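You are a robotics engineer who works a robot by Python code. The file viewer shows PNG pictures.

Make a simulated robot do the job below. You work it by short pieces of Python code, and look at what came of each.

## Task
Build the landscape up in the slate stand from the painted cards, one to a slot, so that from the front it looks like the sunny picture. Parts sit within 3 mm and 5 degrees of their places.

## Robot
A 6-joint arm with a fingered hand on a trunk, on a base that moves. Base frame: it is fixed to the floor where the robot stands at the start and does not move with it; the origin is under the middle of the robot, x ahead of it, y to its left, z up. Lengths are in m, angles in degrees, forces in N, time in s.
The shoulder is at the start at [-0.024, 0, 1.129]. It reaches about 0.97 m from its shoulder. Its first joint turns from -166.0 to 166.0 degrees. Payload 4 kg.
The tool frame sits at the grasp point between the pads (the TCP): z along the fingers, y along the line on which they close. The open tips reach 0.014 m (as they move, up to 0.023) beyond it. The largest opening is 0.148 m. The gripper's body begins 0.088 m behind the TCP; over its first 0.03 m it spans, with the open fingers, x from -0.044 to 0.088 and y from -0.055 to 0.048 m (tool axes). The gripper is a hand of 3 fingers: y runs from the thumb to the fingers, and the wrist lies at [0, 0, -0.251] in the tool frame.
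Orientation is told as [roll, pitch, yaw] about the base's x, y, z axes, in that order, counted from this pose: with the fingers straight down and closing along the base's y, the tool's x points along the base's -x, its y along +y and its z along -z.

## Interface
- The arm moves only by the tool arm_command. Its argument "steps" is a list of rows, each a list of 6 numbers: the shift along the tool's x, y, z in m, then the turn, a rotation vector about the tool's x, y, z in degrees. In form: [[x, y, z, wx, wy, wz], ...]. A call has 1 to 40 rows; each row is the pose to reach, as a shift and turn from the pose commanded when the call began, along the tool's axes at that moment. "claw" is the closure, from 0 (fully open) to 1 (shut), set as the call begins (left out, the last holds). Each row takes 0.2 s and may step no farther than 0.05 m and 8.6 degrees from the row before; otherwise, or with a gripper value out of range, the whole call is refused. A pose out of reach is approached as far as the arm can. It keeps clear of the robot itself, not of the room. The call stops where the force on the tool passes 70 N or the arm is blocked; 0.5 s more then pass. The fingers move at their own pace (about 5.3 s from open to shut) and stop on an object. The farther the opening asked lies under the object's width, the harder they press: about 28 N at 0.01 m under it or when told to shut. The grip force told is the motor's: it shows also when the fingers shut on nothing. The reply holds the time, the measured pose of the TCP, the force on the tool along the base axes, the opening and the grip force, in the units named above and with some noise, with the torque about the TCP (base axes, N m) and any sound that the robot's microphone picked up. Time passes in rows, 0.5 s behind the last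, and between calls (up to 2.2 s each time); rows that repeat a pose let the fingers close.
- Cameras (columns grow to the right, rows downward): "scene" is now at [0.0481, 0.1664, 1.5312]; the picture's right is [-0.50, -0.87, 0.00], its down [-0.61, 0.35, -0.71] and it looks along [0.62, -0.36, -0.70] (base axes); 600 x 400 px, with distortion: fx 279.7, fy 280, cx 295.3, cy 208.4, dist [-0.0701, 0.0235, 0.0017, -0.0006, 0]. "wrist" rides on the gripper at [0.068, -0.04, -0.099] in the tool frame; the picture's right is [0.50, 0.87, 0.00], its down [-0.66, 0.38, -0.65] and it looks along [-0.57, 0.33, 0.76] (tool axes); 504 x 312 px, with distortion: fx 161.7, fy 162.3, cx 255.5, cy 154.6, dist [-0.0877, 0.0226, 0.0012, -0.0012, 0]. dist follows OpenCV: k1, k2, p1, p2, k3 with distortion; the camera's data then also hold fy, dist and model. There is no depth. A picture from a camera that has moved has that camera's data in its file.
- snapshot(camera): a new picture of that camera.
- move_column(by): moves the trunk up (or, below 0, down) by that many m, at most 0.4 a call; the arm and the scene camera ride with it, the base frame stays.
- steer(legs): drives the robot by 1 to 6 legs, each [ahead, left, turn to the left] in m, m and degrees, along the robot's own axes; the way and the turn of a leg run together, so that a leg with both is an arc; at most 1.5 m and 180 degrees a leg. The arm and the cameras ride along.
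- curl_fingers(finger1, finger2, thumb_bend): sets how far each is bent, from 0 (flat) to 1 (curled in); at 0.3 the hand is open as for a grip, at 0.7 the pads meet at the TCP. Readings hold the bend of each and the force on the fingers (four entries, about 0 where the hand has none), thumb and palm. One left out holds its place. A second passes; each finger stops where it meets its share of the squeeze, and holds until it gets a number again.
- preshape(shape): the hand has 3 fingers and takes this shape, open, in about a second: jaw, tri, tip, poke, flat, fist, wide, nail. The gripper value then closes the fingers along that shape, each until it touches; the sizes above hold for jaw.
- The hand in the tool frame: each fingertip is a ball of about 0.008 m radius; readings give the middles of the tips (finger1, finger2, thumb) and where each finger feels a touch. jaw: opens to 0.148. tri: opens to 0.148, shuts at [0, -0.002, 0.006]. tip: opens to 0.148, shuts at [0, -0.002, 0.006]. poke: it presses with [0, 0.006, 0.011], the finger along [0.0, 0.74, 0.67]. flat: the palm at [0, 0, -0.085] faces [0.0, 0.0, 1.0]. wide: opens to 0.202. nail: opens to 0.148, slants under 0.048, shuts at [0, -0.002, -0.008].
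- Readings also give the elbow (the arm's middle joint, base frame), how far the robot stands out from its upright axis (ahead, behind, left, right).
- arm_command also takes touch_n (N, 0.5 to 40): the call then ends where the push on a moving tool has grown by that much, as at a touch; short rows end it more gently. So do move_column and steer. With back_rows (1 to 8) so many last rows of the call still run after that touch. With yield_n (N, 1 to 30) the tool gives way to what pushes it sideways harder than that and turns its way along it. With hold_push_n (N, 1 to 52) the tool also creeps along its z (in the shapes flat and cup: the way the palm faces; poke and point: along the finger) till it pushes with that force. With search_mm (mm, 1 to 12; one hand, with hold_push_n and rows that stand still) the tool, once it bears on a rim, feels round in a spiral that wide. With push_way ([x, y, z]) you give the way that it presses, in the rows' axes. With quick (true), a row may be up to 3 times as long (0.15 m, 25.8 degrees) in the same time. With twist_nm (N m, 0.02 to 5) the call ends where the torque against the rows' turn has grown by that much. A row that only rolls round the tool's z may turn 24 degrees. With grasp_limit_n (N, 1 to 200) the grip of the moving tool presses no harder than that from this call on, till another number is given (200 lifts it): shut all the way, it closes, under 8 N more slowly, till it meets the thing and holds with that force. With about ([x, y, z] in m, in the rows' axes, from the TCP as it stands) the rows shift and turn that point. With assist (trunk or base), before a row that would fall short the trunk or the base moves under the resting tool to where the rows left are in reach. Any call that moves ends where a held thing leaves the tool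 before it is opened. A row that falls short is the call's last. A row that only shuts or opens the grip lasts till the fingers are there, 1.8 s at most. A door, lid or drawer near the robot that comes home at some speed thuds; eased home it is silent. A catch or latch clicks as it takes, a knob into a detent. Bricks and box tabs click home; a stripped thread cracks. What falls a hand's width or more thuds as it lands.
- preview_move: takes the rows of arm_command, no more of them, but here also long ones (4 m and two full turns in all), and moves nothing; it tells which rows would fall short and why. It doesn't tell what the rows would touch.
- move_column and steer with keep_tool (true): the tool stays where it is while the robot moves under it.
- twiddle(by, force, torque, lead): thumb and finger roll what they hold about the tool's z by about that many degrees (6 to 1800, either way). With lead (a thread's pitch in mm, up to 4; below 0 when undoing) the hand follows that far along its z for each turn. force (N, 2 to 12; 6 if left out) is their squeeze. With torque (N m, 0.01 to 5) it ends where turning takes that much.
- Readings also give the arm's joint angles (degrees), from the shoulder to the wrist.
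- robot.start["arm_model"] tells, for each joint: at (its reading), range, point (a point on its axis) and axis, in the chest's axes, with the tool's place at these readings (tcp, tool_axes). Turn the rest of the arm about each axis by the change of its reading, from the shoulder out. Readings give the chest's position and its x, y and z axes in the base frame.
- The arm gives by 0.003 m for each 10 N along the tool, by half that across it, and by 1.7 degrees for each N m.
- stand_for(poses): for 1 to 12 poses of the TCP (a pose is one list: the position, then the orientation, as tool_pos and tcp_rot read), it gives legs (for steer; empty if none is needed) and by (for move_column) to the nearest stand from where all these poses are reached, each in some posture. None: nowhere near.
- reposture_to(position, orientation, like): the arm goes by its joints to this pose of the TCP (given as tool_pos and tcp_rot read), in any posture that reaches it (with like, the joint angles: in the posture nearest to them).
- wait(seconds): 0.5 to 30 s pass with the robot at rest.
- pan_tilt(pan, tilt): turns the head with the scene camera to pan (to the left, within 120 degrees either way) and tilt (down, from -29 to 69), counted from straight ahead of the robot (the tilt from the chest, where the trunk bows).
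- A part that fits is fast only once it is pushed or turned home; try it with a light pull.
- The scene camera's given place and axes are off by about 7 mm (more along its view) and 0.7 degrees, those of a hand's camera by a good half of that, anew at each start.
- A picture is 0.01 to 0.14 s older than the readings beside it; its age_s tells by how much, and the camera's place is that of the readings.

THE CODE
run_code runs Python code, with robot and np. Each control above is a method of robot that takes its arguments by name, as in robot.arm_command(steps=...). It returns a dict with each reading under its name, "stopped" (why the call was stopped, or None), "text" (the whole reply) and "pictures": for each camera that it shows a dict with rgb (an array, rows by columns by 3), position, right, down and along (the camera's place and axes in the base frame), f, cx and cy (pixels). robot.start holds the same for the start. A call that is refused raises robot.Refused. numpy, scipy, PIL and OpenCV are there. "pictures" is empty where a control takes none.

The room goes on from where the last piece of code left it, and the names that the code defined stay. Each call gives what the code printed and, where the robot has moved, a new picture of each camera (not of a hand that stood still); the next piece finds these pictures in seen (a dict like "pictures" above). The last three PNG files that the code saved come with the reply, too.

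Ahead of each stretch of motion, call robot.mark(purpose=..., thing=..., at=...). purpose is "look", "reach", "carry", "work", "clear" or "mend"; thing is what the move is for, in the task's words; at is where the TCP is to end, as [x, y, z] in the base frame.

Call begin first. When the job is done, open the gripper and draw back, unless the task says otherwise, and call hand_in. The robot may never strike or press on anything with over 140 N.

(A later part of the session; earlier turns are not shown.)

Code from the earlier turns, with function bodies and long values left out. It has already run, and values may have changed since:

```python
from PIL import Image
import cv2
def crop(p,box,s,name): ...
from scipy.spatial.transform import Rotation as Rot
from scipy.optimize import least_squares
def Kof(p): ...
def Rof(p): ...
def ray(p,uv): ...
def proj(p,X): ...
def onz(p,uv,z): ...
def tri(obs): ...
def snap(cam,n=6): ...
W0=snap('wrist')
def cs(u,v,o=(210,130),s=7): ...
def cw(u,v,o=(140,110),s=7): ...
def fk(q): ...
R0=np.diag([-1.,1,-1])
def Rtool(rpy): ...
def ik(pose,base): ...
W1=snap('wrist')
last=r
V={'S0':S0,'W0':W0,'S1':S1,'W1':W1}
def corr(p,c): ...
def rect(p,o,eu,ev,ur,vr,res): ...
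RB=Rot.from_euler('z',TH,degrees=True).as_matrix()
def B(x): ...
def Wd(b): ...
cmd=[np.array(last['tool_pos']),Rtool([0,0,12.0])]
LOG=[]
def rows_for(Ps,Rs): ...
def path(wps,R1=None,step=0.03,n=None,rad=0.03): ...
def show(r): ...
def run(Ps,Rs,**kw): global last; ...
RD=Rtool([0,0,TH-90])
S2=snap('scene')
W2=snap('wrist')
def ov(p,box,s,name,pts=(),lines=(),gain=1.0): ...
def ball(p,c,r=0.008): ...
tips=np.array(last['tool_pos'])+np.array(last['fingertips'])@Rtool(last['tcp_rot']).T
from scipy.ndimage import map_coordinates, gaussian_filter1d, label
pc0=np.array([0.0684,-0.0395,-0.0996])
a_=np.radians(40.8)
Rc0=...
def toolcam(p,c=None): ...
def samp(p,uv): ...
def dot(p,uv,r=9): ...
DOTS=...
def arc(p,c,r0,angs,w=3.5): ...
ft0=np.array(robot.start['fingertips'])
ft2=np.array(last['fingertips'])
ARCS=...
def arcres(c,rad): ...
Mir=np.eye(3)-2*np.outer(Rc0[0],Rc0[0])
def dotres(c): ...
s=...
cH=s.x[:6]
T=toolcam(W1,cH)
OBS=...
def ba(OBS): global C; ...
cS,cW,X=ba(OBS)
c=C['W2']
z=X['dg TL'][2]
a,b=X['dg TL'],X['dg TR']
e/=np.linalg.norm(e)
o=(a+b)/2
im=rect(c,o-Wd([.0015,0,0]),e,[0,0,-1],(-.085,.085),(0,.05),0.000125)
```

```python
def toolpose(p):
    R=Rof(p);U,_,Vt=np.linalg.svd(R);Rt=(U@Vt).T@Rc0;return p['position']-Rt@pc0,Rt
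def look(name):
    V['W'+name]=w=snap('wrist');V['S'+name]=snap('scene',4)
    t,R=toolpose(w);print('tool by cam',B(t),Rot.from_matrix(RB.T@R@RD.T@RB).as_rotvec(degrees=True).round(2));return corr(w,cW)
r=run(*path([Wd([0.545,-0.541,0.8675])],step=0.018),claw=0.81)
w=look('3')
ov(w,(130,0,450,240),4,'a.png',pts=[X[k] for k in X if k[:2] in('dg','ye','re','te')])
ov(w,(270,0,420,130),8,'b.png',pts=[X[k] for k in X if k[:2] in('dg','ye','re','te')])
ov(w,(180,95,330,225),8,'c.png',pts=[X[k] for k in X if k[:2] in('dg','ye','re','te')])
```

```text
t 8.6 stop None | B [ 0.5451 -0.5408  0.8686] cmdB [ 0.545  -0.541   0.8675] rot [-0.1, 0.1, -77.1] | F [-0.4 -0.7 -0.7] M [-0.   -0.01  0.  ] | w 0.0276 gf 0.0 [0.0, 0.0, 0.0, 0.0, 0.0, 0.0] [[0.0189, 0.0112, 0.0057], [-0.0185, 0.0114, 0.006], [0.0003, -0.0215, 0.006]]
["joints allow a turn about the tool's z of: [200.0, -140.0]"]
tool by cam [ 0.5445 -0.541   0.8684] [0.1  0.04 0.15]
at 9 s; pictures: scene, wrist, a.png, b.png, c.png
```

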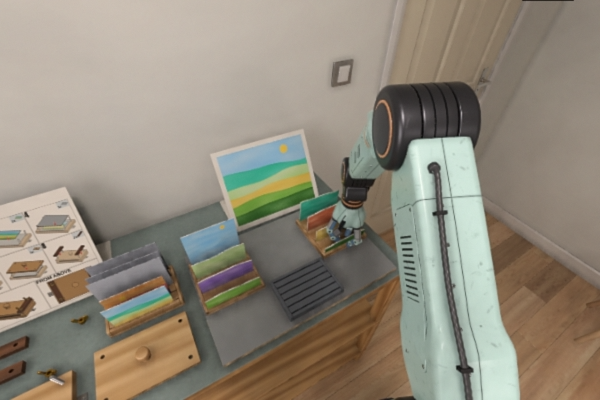

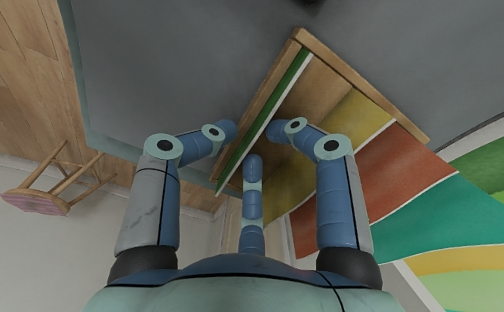

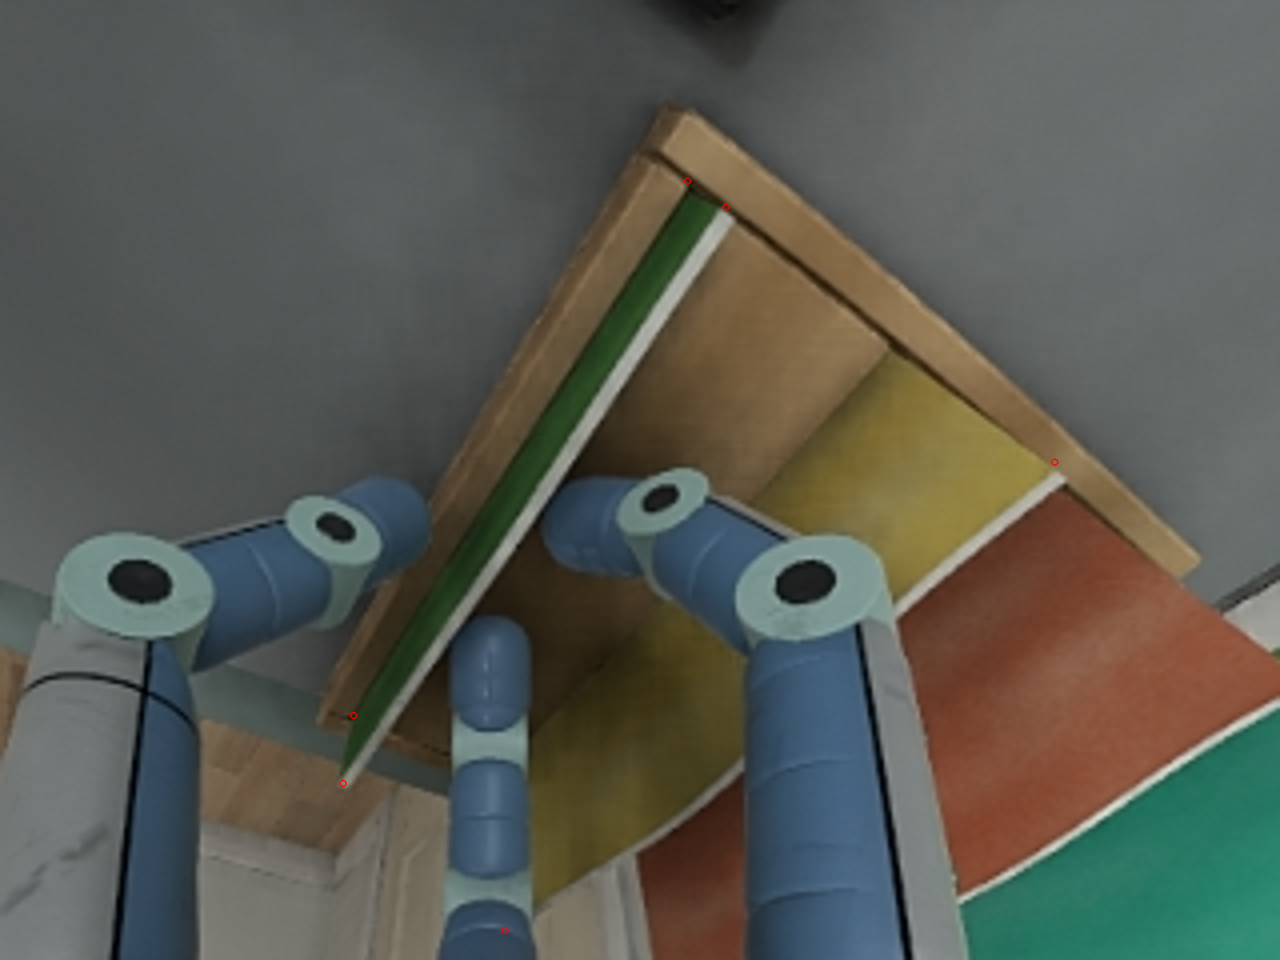

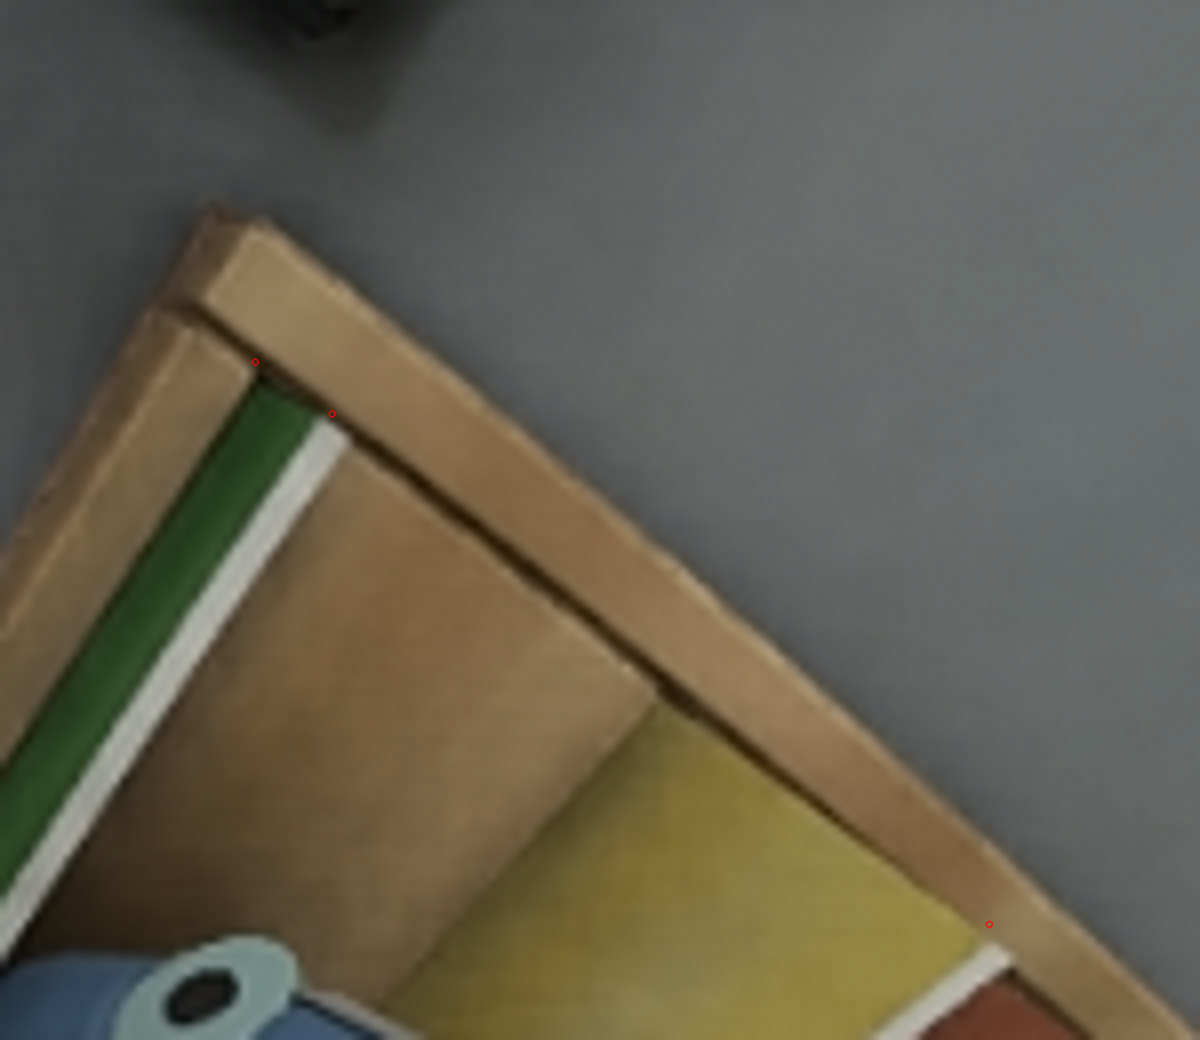

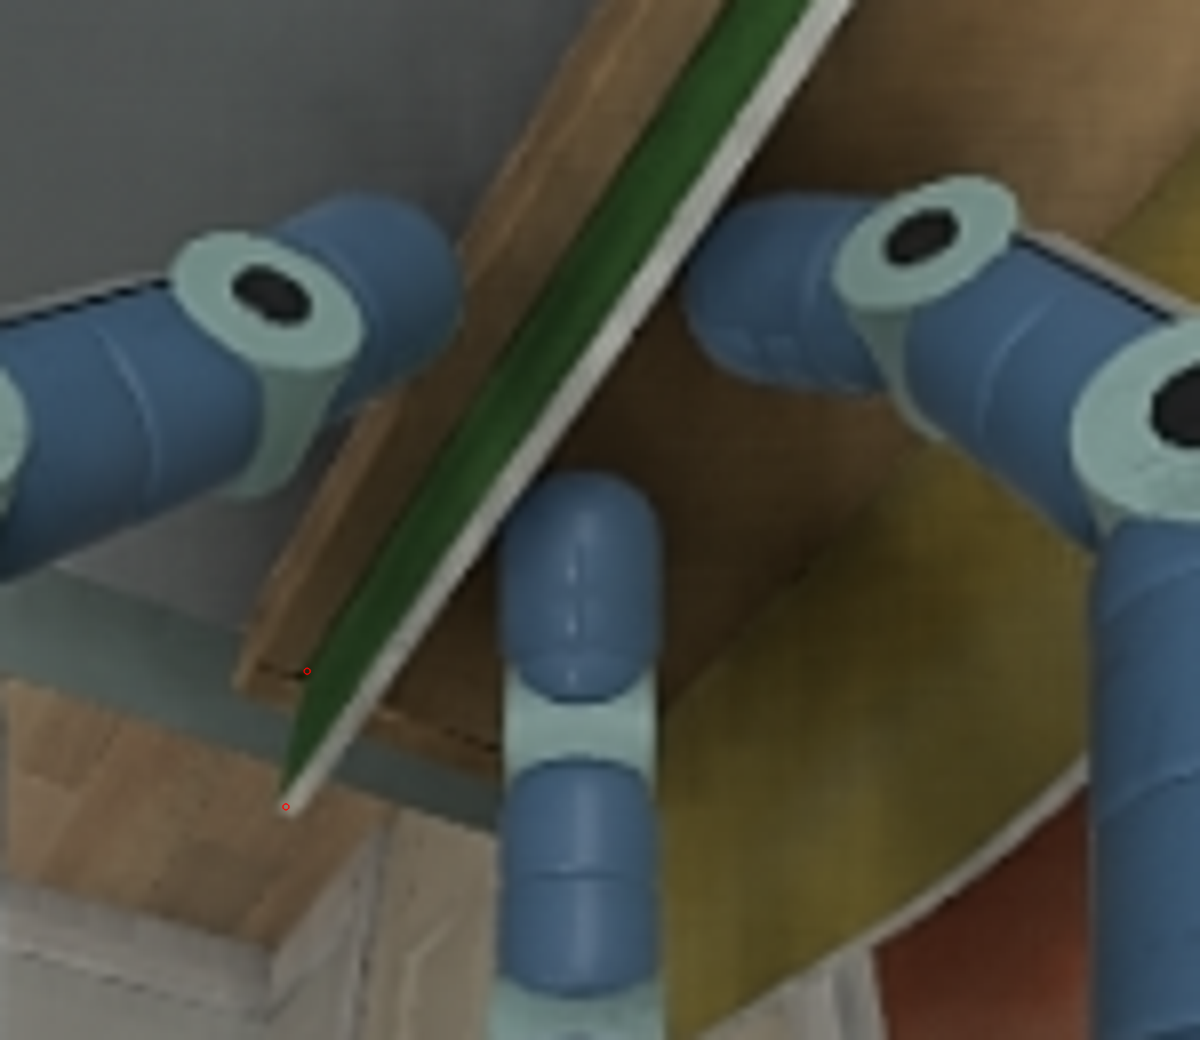

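```python
OBS+=[('dg TR','W3',cs(287,812,(180,95),8)),('dg TL','W3',cs(335,426,(270,0),8)),('dg BL','W3',cs(260,376,(270,0),8)),('dg BR','W3',cs(305,680,(180,95),8)),('yel TL','W3',cs(1001,948,(270,0),8))]
cS,cW,X=ba(OBS)
for k in X:
    if k[:2] in ('dg','ye','sl'): print(k,B(X[k]))
for v in ['W2','W3']:
    print(v,B(C[v]['position']-corr(V[v],cW)['position']),[(k,(proj(C[v],X[k])-uv).round(2)) for k,w_,uv in OBS if w_==v])
ov(C['W3'],(270,130,504,290),5,'a.png',pts=[X[k] for k in X if k[:2] in('dg','ye','re','te')])
```

```text
rms 0.583924792929037 [ 0.0004  0.0017 -0.0022 -0.0002 -0.0097 -0.0129  0.0039  0.0003 -0.0014 -0.0026 -0.0037  0.0018] [0.0034 0.0031 0.0022 0.0034 0.0037 0.0033 0.0008 0.0008 0.0013 0.0022 0.0026 0.0022] [0.0008 0.0007 0.0018 0.0008 0.001  0.0016]
dg BL [ 0.5397 -0.466   0.8484]
dg BR [ 0.5413 -0.6168  0.8467]
dg TL [ 0.5423 -0.4662  0.8639]
dg TR [ 0.5426 -0.6162  0.8695]
slot0 L [ 0.4221 -0.285   0.8517]
slot0 R [ 0.4223 -0.4357  0.8521]
slot5 L [ 0.5237 -0.2845  0.8502]
slot5 R [ 0.5229 -0.4355  0.8527]
yel TL [ 0.5924 -0.4659  0.8936]
yel TR [ 0.5919 -0.6159  0.898 ]
W2 [ 0.0003 -0.0002  0.0005] [('dg TR', array([-0.11, -0.18])), ('dg TL', array([-0.06, -0.04])), ('yel TL', array([0.14, 0.07])), ('red TL', array([0.03, 0.04])), ('teal TL', array([-0.04,  0.05])), ('red TR', array([ 0.02, -0.02])), ('teal TR', array([ 0.33, -0.06])), ('dg BL', array([0.08, 0.03])), ('dg BR', array([-0.33,  0.46]))]
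W3 [-0.0002  0.0002 -0.0003] [('dg TR', array([0.  , 0.11])), ('dg TL', array([0.05, 0.08])), ('dg BL', array([-0.05, -0.08])), ('dg BR', array([ 0.09, -0.02])), ('yel TL', array([-0.06, -0.16]))]
at 9 s; pictures: a.png
```

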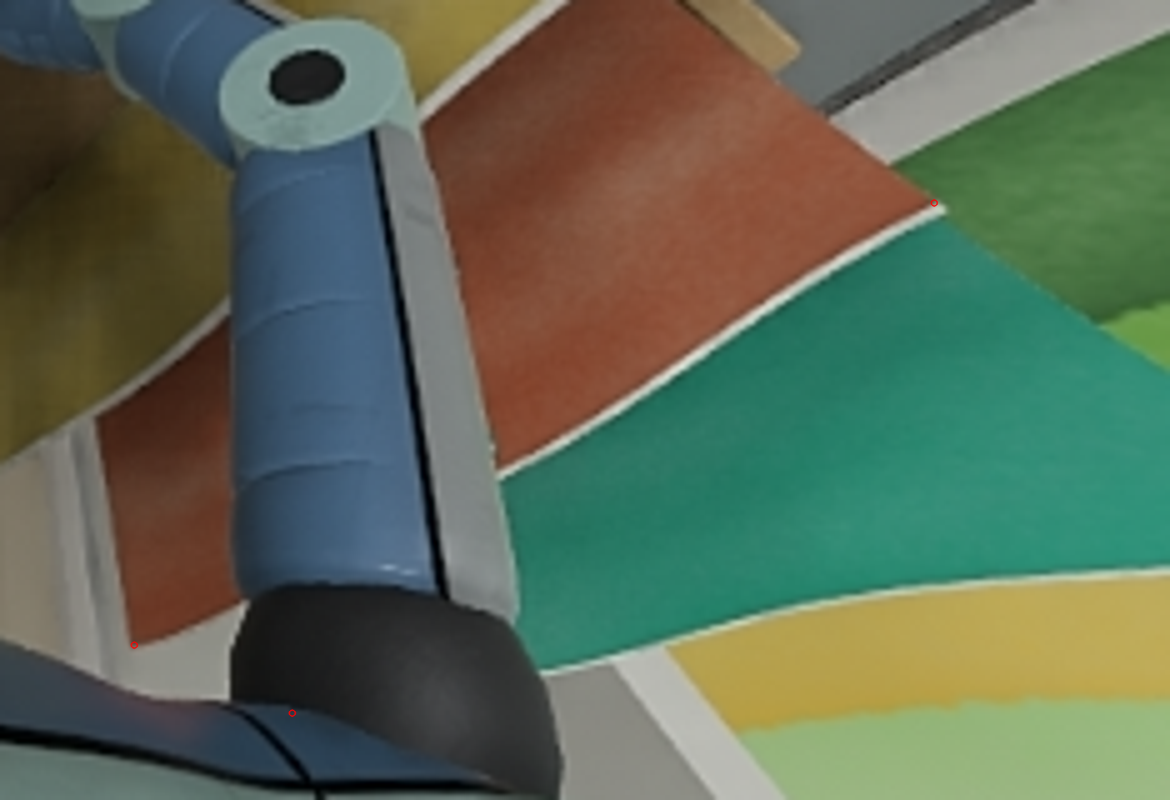

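```python
p=Wd([0.5453,-0.5412,0.8675])
r=run([p]*4,[RD]*4,claw=1.0,grasp_limit_n=15)
w=look('4')
ov(w,(170,10,370,220),5,'a.png',pts=[X[k] for k in X if k[:2] in('dg','ye','re','te')])
print(r['text'])
```

```text
t 11.0 stop None | B [ 0.5451 -0.5409  0.869 ] cmdB [ 0.5453 -0.5412  0.8675] rot [-0.1, 0.1, -77.1] | F [-0.1  0.1  0.5] M [-0.01  0.    0.02] | w 0.0038 gf 14.8 [0.0, 0.1, 0.1, 0.0, 13.8, 0.0] [[0.0061, 0.0045, 0.0046], [-0.005, 0.0039, 0.0051], [-0.0001, -0.0084, 0.0046]]
['mean force: [-0.15, -0.14, 0.27]', 'touch: [-, -, [0.0003, -0.0041, 0.0054]]', "joints allow a turn about the tool's z of: [200.0, -140.0]"]
tool by cam [ 0.5445 -0.5411  0.8688] [0.09 0.02 0.14]
time: 11.0
tool_pos: [0.6514, -0.4067, 0.869]
tcp_rot: [-0.1, 0.1, -77.1]
force: [-0.1, 0.1, 0.5]
mean force: [-0.15, -0.14, 0.27]
moment: [-0.01, 0.0, 0.02]
grip_width: 0.0038
grasp_force: 14.8
shape: jaw
bend: [0.71, 0.71, 0.69]
finger forces: [0.0, 0.1, 0.1, 0.0, 13.8, 0.0]
fingertips: [[0.0061, 0.0045, 0.0046], [-0.005, 0.0039, 0.0051], [-0.0001, -0.0084, 0.0046]]
touch: [-, -, [0.0003, -0.0041, 0.0054]]
joint angles: [26.1, 37.8, 0.0, 97.9, 5.4, 37.9, -31.2]
elbow: [0.4217, -0.3365, 1.3678]
joints allow a turn about the tool's z of: [200.0, -140.0]
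trunk travel left (down, up): [-0.278, 0.039]
robot x, y, heading: [0.1605, -0.2734, 11.8]
stands out: [0.513, 0.276, 0.361, 0.289]
chest position: [0.1086, -0.2841, 1.133]
chest axes: [[0.9702, 0.205, -0.1292], [-0.2067, 0.9784, 0.0], [0.1264, 0.0267, 0.9916]]
head pan, tilt: [-29.8, 44.4]
at 11 s; pictures: scene, wrist, a.png
```

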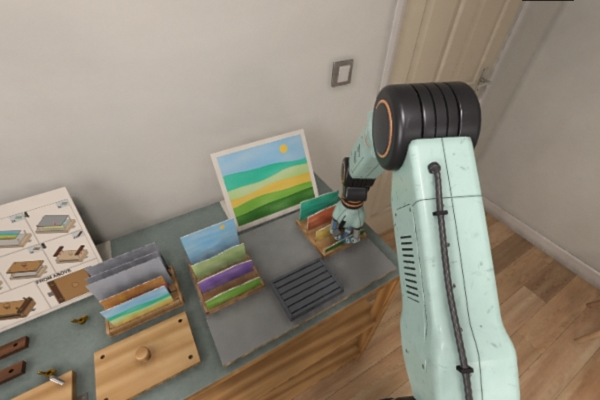

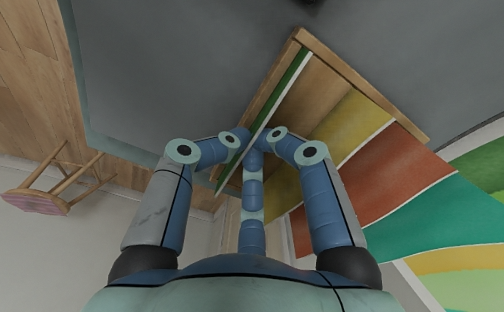

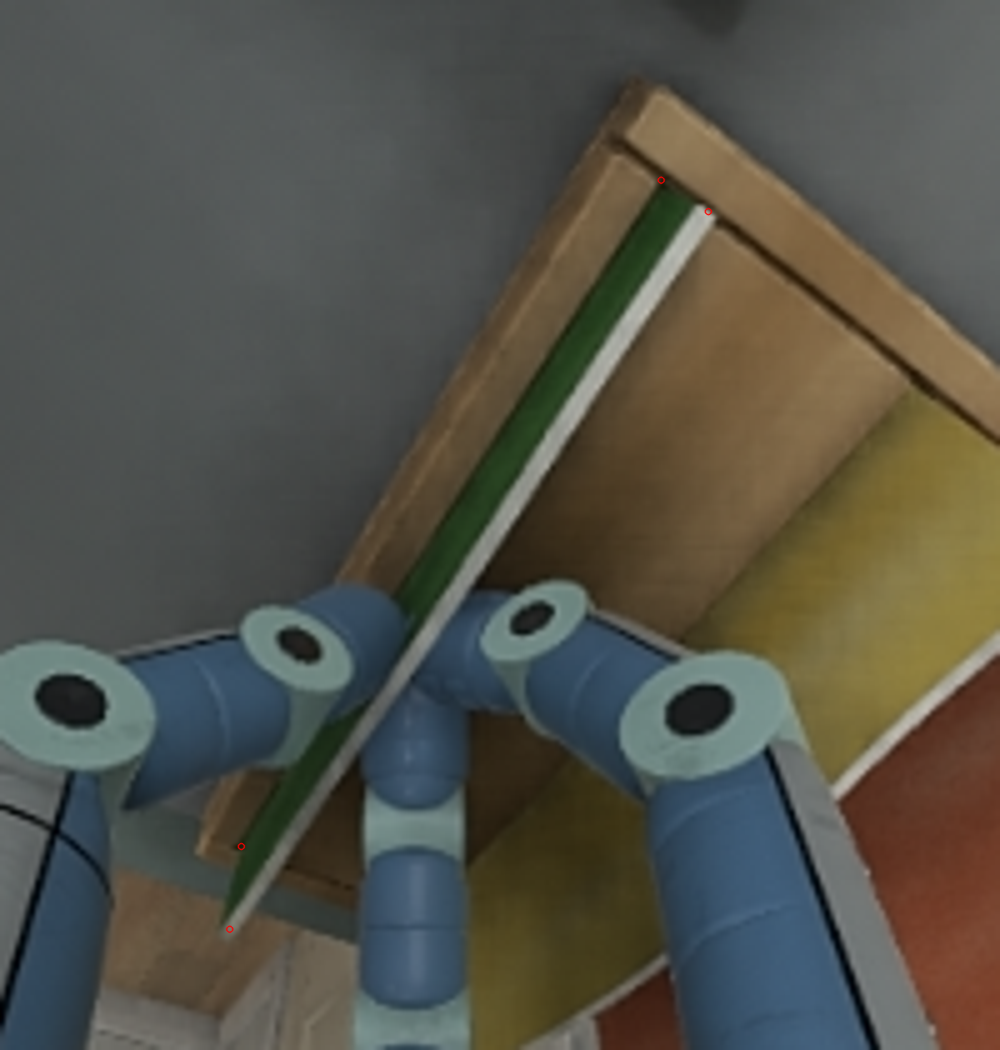

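```python
robot.mark(purpose="carry",thing="dark green card",at=[float(v) for v in Wd([0.425,-0.3603,0.87])])
r=run(*path([cmd[0]+[0,0,0.035]],step=0.009))
w=look('5')
ov(w,(170,10,370,220),5,'a.png')
crop(V['S5'],(290,180,400,290),8,'b.png')
```

```text
t 12.5 stop None | B [ 0.5456 -0.5412  0.9041] cmdB [ 0.5453 -0.5412  0.9025] rot [0.0, 0.1, -77.1] | F [0.1 0.5 0.3] M [-0.04  0.02  0.01] | w 0.0037 gf 14.9 [0.0, 0.1, 0.1, 0.0, 13.7, 0.0] [[0.0051, 0.0039, 0.0048], [-0.005, 0.0039, 0.0051], [-0.0001, -0.0084, 0.0046]]
['touch: [-, -, [0.0006, -0.0044, 0.005]]', "joints allow a turn about the tool's z of: [200.0, -140.0]"]
tool by cam [ 0.544  -0.5419  0.9039] [0.09 0.03 0.05]
at 13 s; pictures: scene, wrist, a.png, b.png
```

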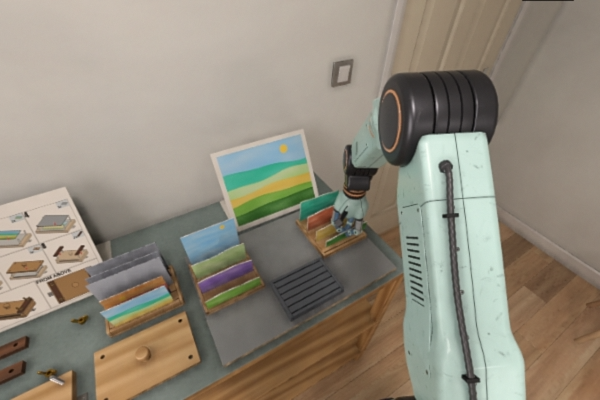

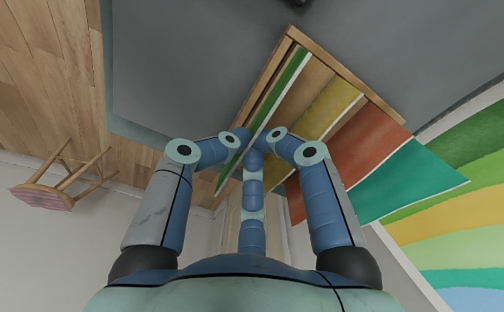

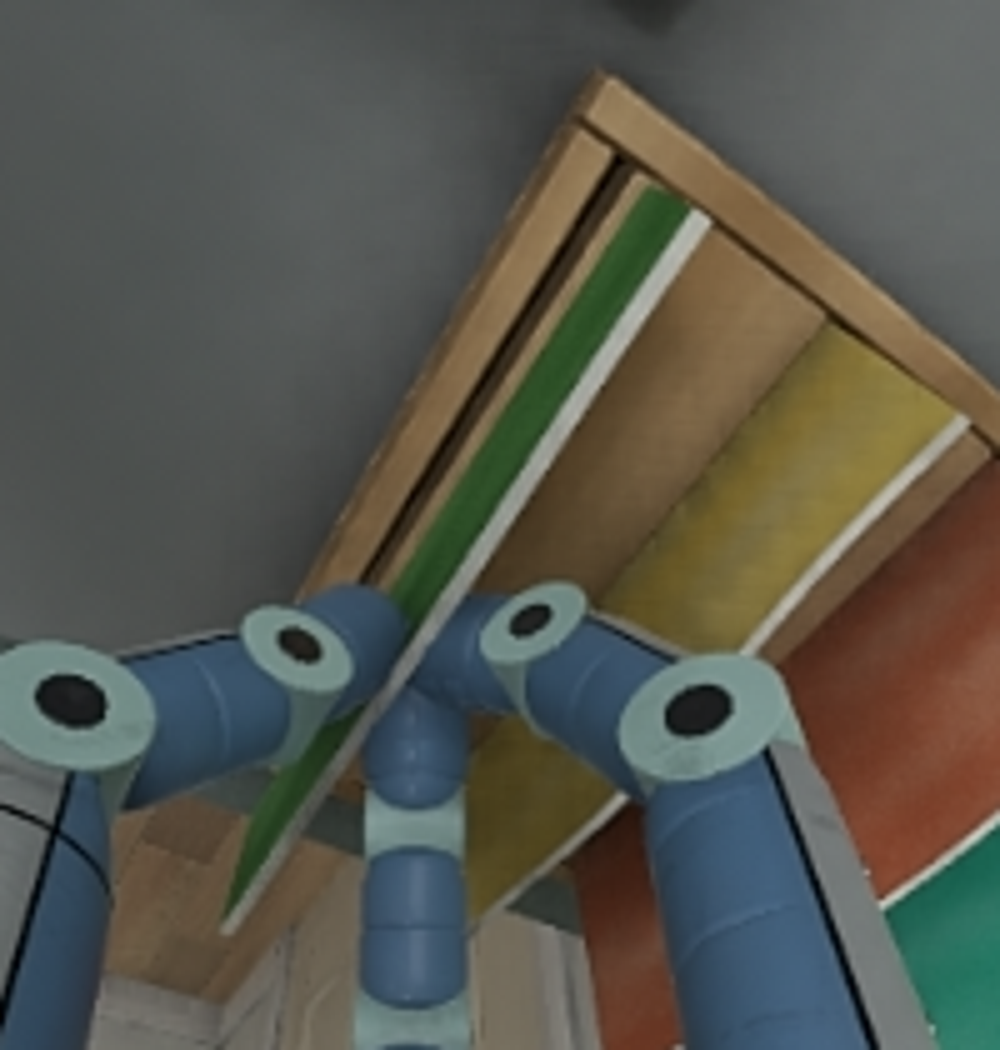

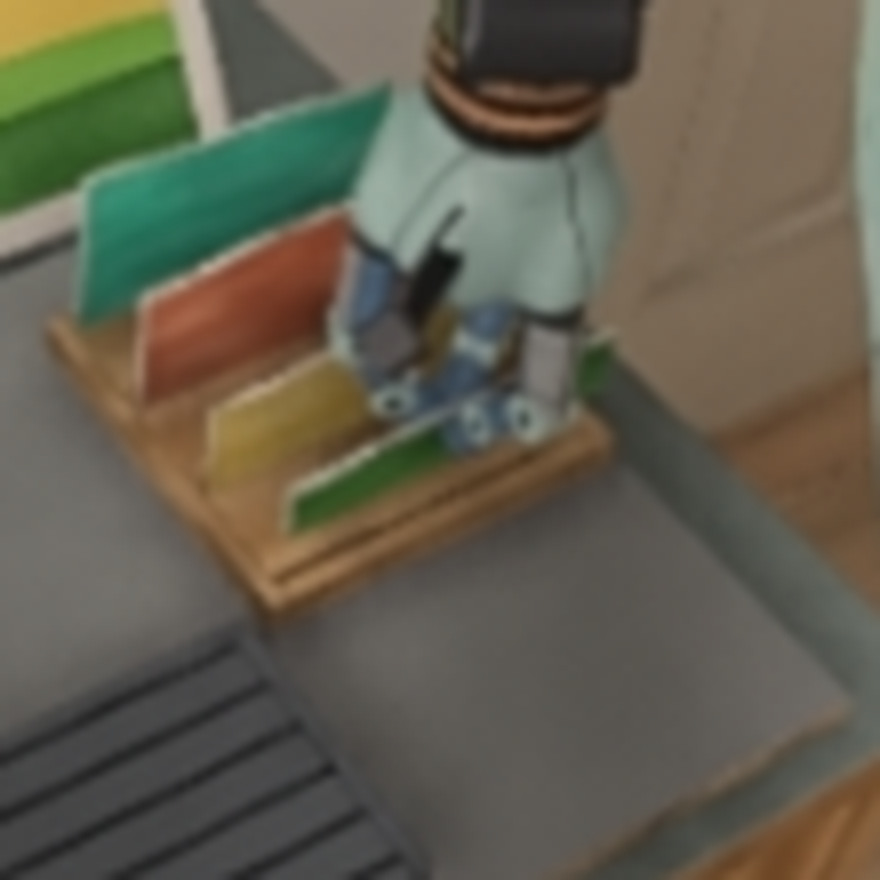

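```python
s5=corr(V['S5'],cS)
t,R=toolpose(V['W5'])
for nm,a,b in [('BL',cs(648,181,(170,10),5),cs(292,537,(290,180),8)),('TL',cs(705,212,(170,10),5),cs(290,491,(290,180),8)),('TR',cs(227,933,(170,10),5),cs(614,331,(290,180),8))]:
    x,e=tri([(w,a),(s5,b)]);print(nm,B(x),R.T@(x-t),e)
    if nm=='BL': zb=x[2]
assert zb>0.868
r=run(*path([Wd([0.4255,-0.3603,0.8975])],step=0.035))
w=look('6')
ov(w,(130,0,450,240),4,'a.png',pts=[X[k] for k in X if k[:2]=='sl'],gain=1.6)
crop(V['S6'],(260,220,370,330),8,'b.png')
```

```text
BL [ 0.5395 -0.4677  0.8758] [ 0.0741 -0.0045  0.0282] [array([-0.6,  0. ]), array([-0.1, -0.1])]
TL [ 0.5418 -0.467   0.8998] [ 0.0749 -0.0022  0.0042] [array([0.8, 0.1]), array([0.1, 0.1])]
TR [ 0.5414 -0.6161  0.906 ] [-0.0743 -0.0027 -0.0023] [array([-0.1, -0.1]), array([-0. , -0.1])]
t 14.8 stop None | B [ 0.4275 -0.3597  0.8978] cmdB [ 0.4255 -0.3603  0.8975] rot [0.0, 0.1, -77.1] | F [-0.1  0.4 -0.1] M [ 0.01 -0.01  0.02] | w 0.0037 gf 15.5 [0.1, 0.1, 0.0, 0.0, 13.6, 0.1] [[0.0051, 0.0039, 0.0048], [-0.005, 0.0039, 0.0051], [-0.0001, -0.0084, 0.0046]]
['touch: [-, -, [0.0002, -0.0041, 0.0054]]', "joints allow a turn about the tool's z of: [180.0, -160.0]"]
tool by cam [ 0.4282 -0.3607  0.8987] [-0.06 -0.05 -0.  ]
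at 15 s; pictures: scene, wrist, a.png, b.png
```

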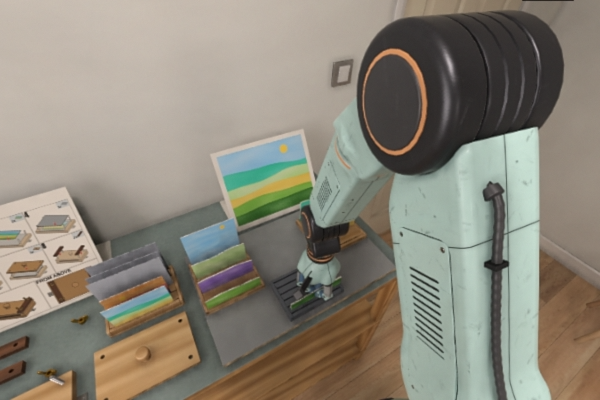

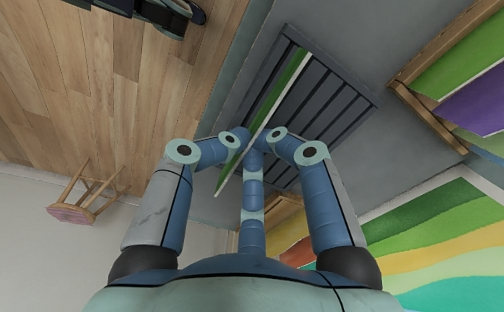

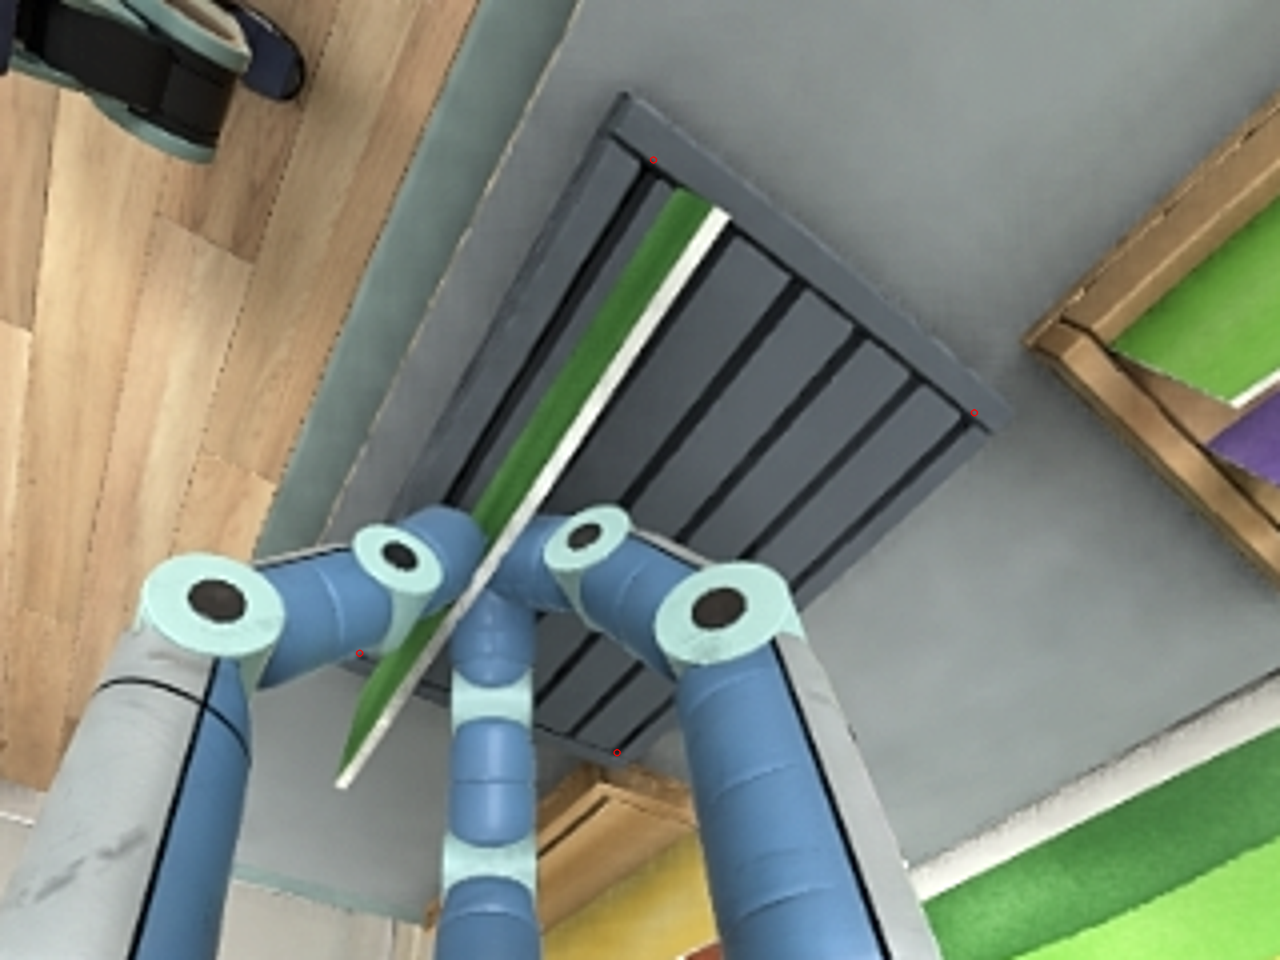

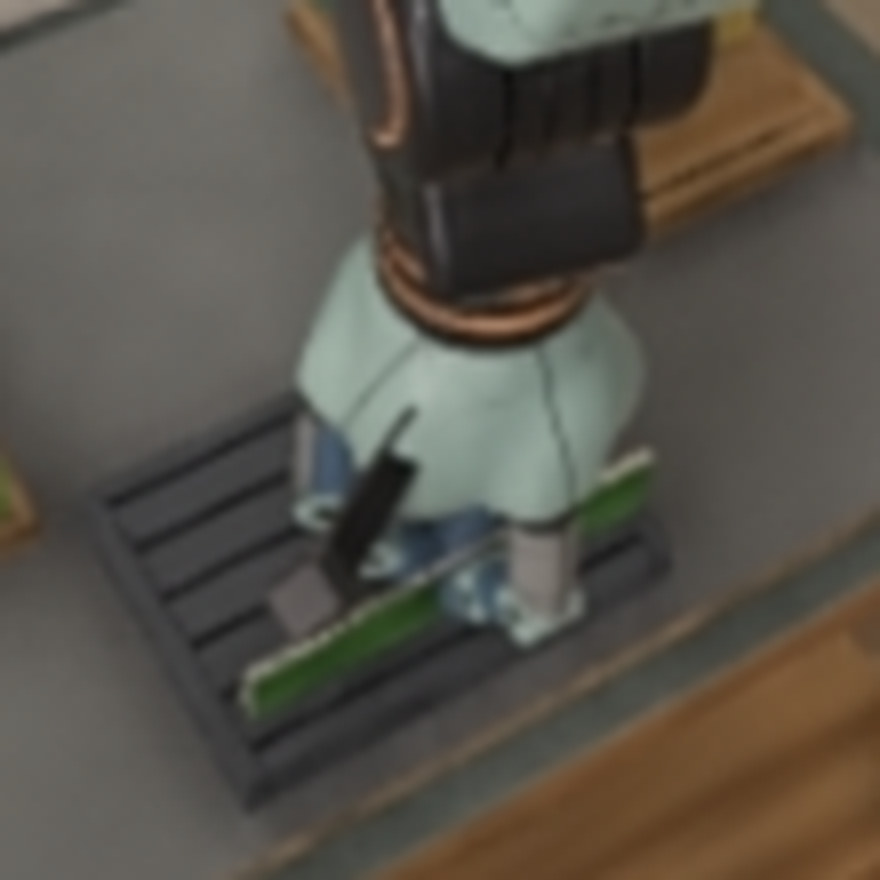

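```python
def topview(c,z,name,nr=(0.40,0.545),lr=(-0.45,-0.27),res=0.00015,gain=2.2):
    im=rect(c,Wd([nr[1],lr[1],z]),Wd([0,-1,0]),Wd([-1,0,0]),(0,lr[1]-lr[0]),(0,nr[1]-nr[0]),res)
    Image.fromarray(np.clip(im*gain,0,255).astype(np.uint8)).save(name);return im
im=topview(w,0.852,'a.png')
import matplotlib;matplotlib.use('Agg');import matplotlib.pyplot as plt
def prof(c,z,ns,ls):
    G=np.stack(np.broadcast_arrays(ns[:,None],ls[None,:],z),-1);return samp(c,proj(c,Wd(G)))
fig,ax=plt.subplots(3,1,figsize=(14,11))
ns=np.arange(0.405,0.54,0.0001)
for l0,l1 in[(-0.30,-0.29),(-0.32,-0.31),(-0.345,-0.335)]: ax[0].plot(ns,prof(w,0.852,ns,np.linspace(l0,l1,30))[...,2].mean(1))
ax[0].set_ylim(0,110);ax[0].grid()
ls=np.arange(-0.295,-0.27,0.0001)
for n0 in [0.416,0.455,0.475,0.495,0.515,0.4225,0.463,0.483]: ax[1].plot(ls,prof(w,0.852,np.linspace(n0-.001,n0+.001,10),ls)[...,2].mean(0),label=str(n0))
ax[1].legend();ax[1].grid()
ls=np.arange(-0.45,-0.425,0.0001)
for n0 in [0.452,0.495,0.515]: ax[2].plot(ls,prof(w,0.852,np.linspace(n0-.003,n0+.003,10),ls)[...,2].mean(0))
ax[2].grid();plt.tight_layout();plt.savefig('b.png',dpi=90);plt.close()
ov(w,(265,15,335,85),14,'c.png',gain=2)
```

```text
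Traceback (most recent call last):
  File "code18", line 6, in <module>
    import matplotlib;matplotlib.use('Agg');import matplotlib.pyplot as plt
    ^^^^^^^^^^^^^^^^^
ModuleNotFoundError: No module named 'matplotlib'
at 15 s; pictures: a.png
```

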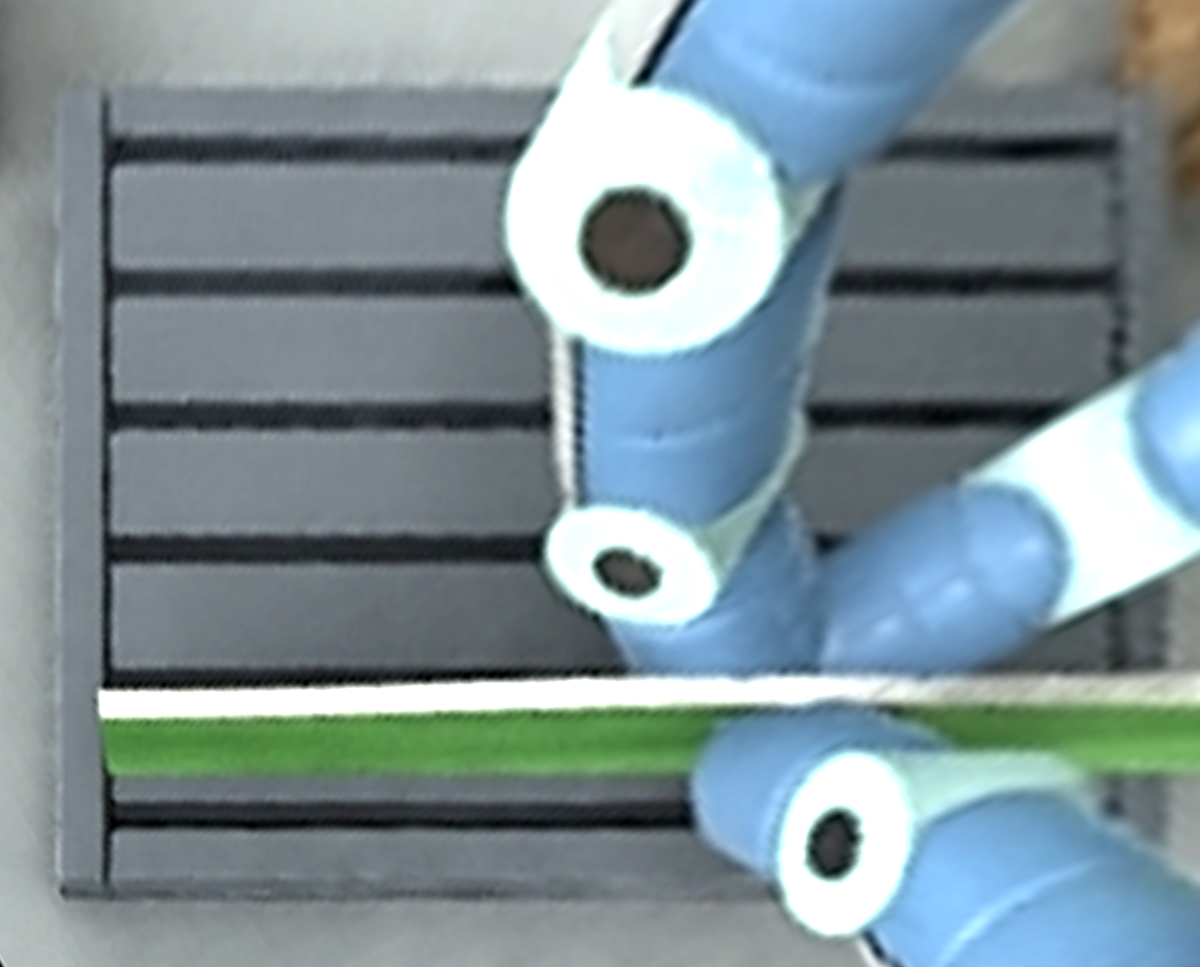

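```python
w6=w;w=look('7')
def prof(c,z,ns,ls):
    G=np.stack(np.broadcast_arrays(ns[:,None],ls[None,:],z),-1);return samp(c,proj(c,Wd(G)))
ZS=0.852
def darkline(t,y):
    i=gaussian_filter1d(y,4).argmin();g=gaussian_filter1d(y,3,order=1)
    if i<3 or i>len(t)-4: return np.nan,np.nan,0
    a=g[:i].argmin();b=i+g[i:].argmax();return (t[a]+t[b])/2,t[b]-t[a],min(y[0],y[-1])-y[i]
for c in (w6,w):
  print(B(c['position']))
  for k in range(6):
    o=[]
    for l0 in [-0.295,-0.315,-0.335,-0.36,-0.415,-0.428]:
        ns=0.4226+0.02*k+np.arange(-.005,.005,.0001);m,wd,d=darkline(ns,prof(c,ZS,ns,np.linspace(l0-.005,l0+.005,30))[...,1].mean(1));o.append((round(m*1e3-20*k,2),round(wd*1e3,1),int(d)))
    print(k,np.array(o).tolist())
  for n0 in [0.416,0.453,0.473,0.493,0.513]:
    ls=np.arange(-0.29,-0.282,.0001);l2=np.arange(-0.442,-0.433,.0001)
    print(n0,np.round(darkline(ls,prof(c,ZS,np.linspace(n0-.003,n0+.003,20),ls)[...,1].mean(0)),4),np.round(darkline(l2,prof(c,ZS,np.linspace(n0-.005,n0+.005,30),l2)[...,1].mean(0)),4))
topview(w,ZS,'a.png',nr=(0.405,0.475),lr=(-0.35,-0.27),res=0.00007)
```

```text
tool by cam [ 0.4282 -0.3607  0.8987] [-0.06 -0.05 -0.  ]
[ 0.3916 -0.2896  0.9994]
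0 [[422.75, 4.1, 45.0], [422.75, 4.1, 42.0], [422.7, 4.0, 38.0], [422.6, 4.0, 39.0], [423.35, 3.9, 7.0], [422.65, 8.3, 6.0]]
1 [[423.15, 3.3, 41.0], [423.3, 3.0, 35.0], [423.6, 2.2, 30.0], [424.3, 2.0, 14.0], [424.7, 2.4, 4.0], [424.9, 2.4, 3.0]]
2 [[422.65, 4.3, 42.0], [422.65, 4.3, 35.0], [422.7, 4.2, 32.0], [420.35, 4.5, 11.0], [nan, nan, 0.0], [419.75, 3.5, 0.0]]
3 [[422.65, 4.1, 41.0], [422.65, 4.1, 41.0], [422.65, 4.1, 36.0], [420.45, 1.3, 1.0], [422.9, 3.6, 36.0], [423.45, 3.9, 9.0]]
4 [[422.65, 3.9, 36.0], [422.65, 4.1, 35.0], [422.7, 4.2, 35.0], [nan, nan, 0.0], [422.75, 4.1, 34.0], [422.85, 3.5, 31.0]]
5 [[422.6, 4.2, 41.0], [422.65, 3.9, 37.0], [422.6, 4.0, 35.0], [nan, nan, 0.0], [422.8, 3.8, 31.0], [422.85, 3.5, 37.0]]
0.416 [-0.286   0.0013 35.9476] [nan nan  0.]
0.453 [-0.286   0.0014 41.0637] [nan nan  0.]
0.473 [-0.2859  0.0014 40.8203] [nan nan  0.]
0.493 [-0.286   0.0015 39.3433] [-0.4377  0.0024 14.034 ]
0.513 [-0.2859  0.0016 38.2947] [-0.4374  0.0026  7.926 ]
[ 0.3916 -0.2896  0.9994]
0 [[422.75, 4.1, 44.0], [422.75, 4.1, 41.0], [422.7, 4.0, 37.0], [422.6, 4.0, 38.0], [423.35, 3.9, 8.0], [422.55, 8.5, 5.0]]
1 [[423.15, 3.3, 41.0], [423.3, 3.0, 35.0], [423.6, 2.2, 30.0], [424.25, 1.9, 13.0], [424.75, 2.5, 4.0], [424.9, 2.4, 3.0]]
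2 [[422.65, 4.3, 40.0], [422.65, 4.3, 34.0], [422.7, 4.2, 31.0], [420.35, 4.5, 10.0], [nan, nan, 0.0], [nan, nan, 0.0]]
3 [[422.65, 4.1, 40.0], [422.65, 4.1, 40.0], [422.65, 4.1, 36.0], [420.5, 1.4, 1.0], [422.85, 3.7, 35.0], [423.35, 4.1, 9.0]]
4 [[422.6, 4.0, 35.0], [422.65, 4.1, 34.0], [422.7, 4.2, 35.0], [nan, nan, 0.0], [422.75, 4.1, 33.0], [422.8, 3.6, 30.0]]
5 [[422.6, 4.2, 40.0], [422.65, 3.9, 35.0], [422.55, 3.9, 34.0], [nan, nan, 0.0], [422.8, 3.8, 31.0], [422.85, 3.5, 36.0]]
0.416 [-0.286   0.0013 35.3285] [nan nan  0.]
0.453 [-0.286   0.0014 40.0874] [nan nan  0.]
0.473 [-0.2859  0.0014 39.5811] [nan nan  0.]
0.493 [-0.286   0.0015 38.7578] [-0.4377  0.0024 13.4882]
0.513 [-0.2859  0.0016 37.3862] [-0.4374  0.0026  7.8449]
at 15 s; pictures: a.png
```

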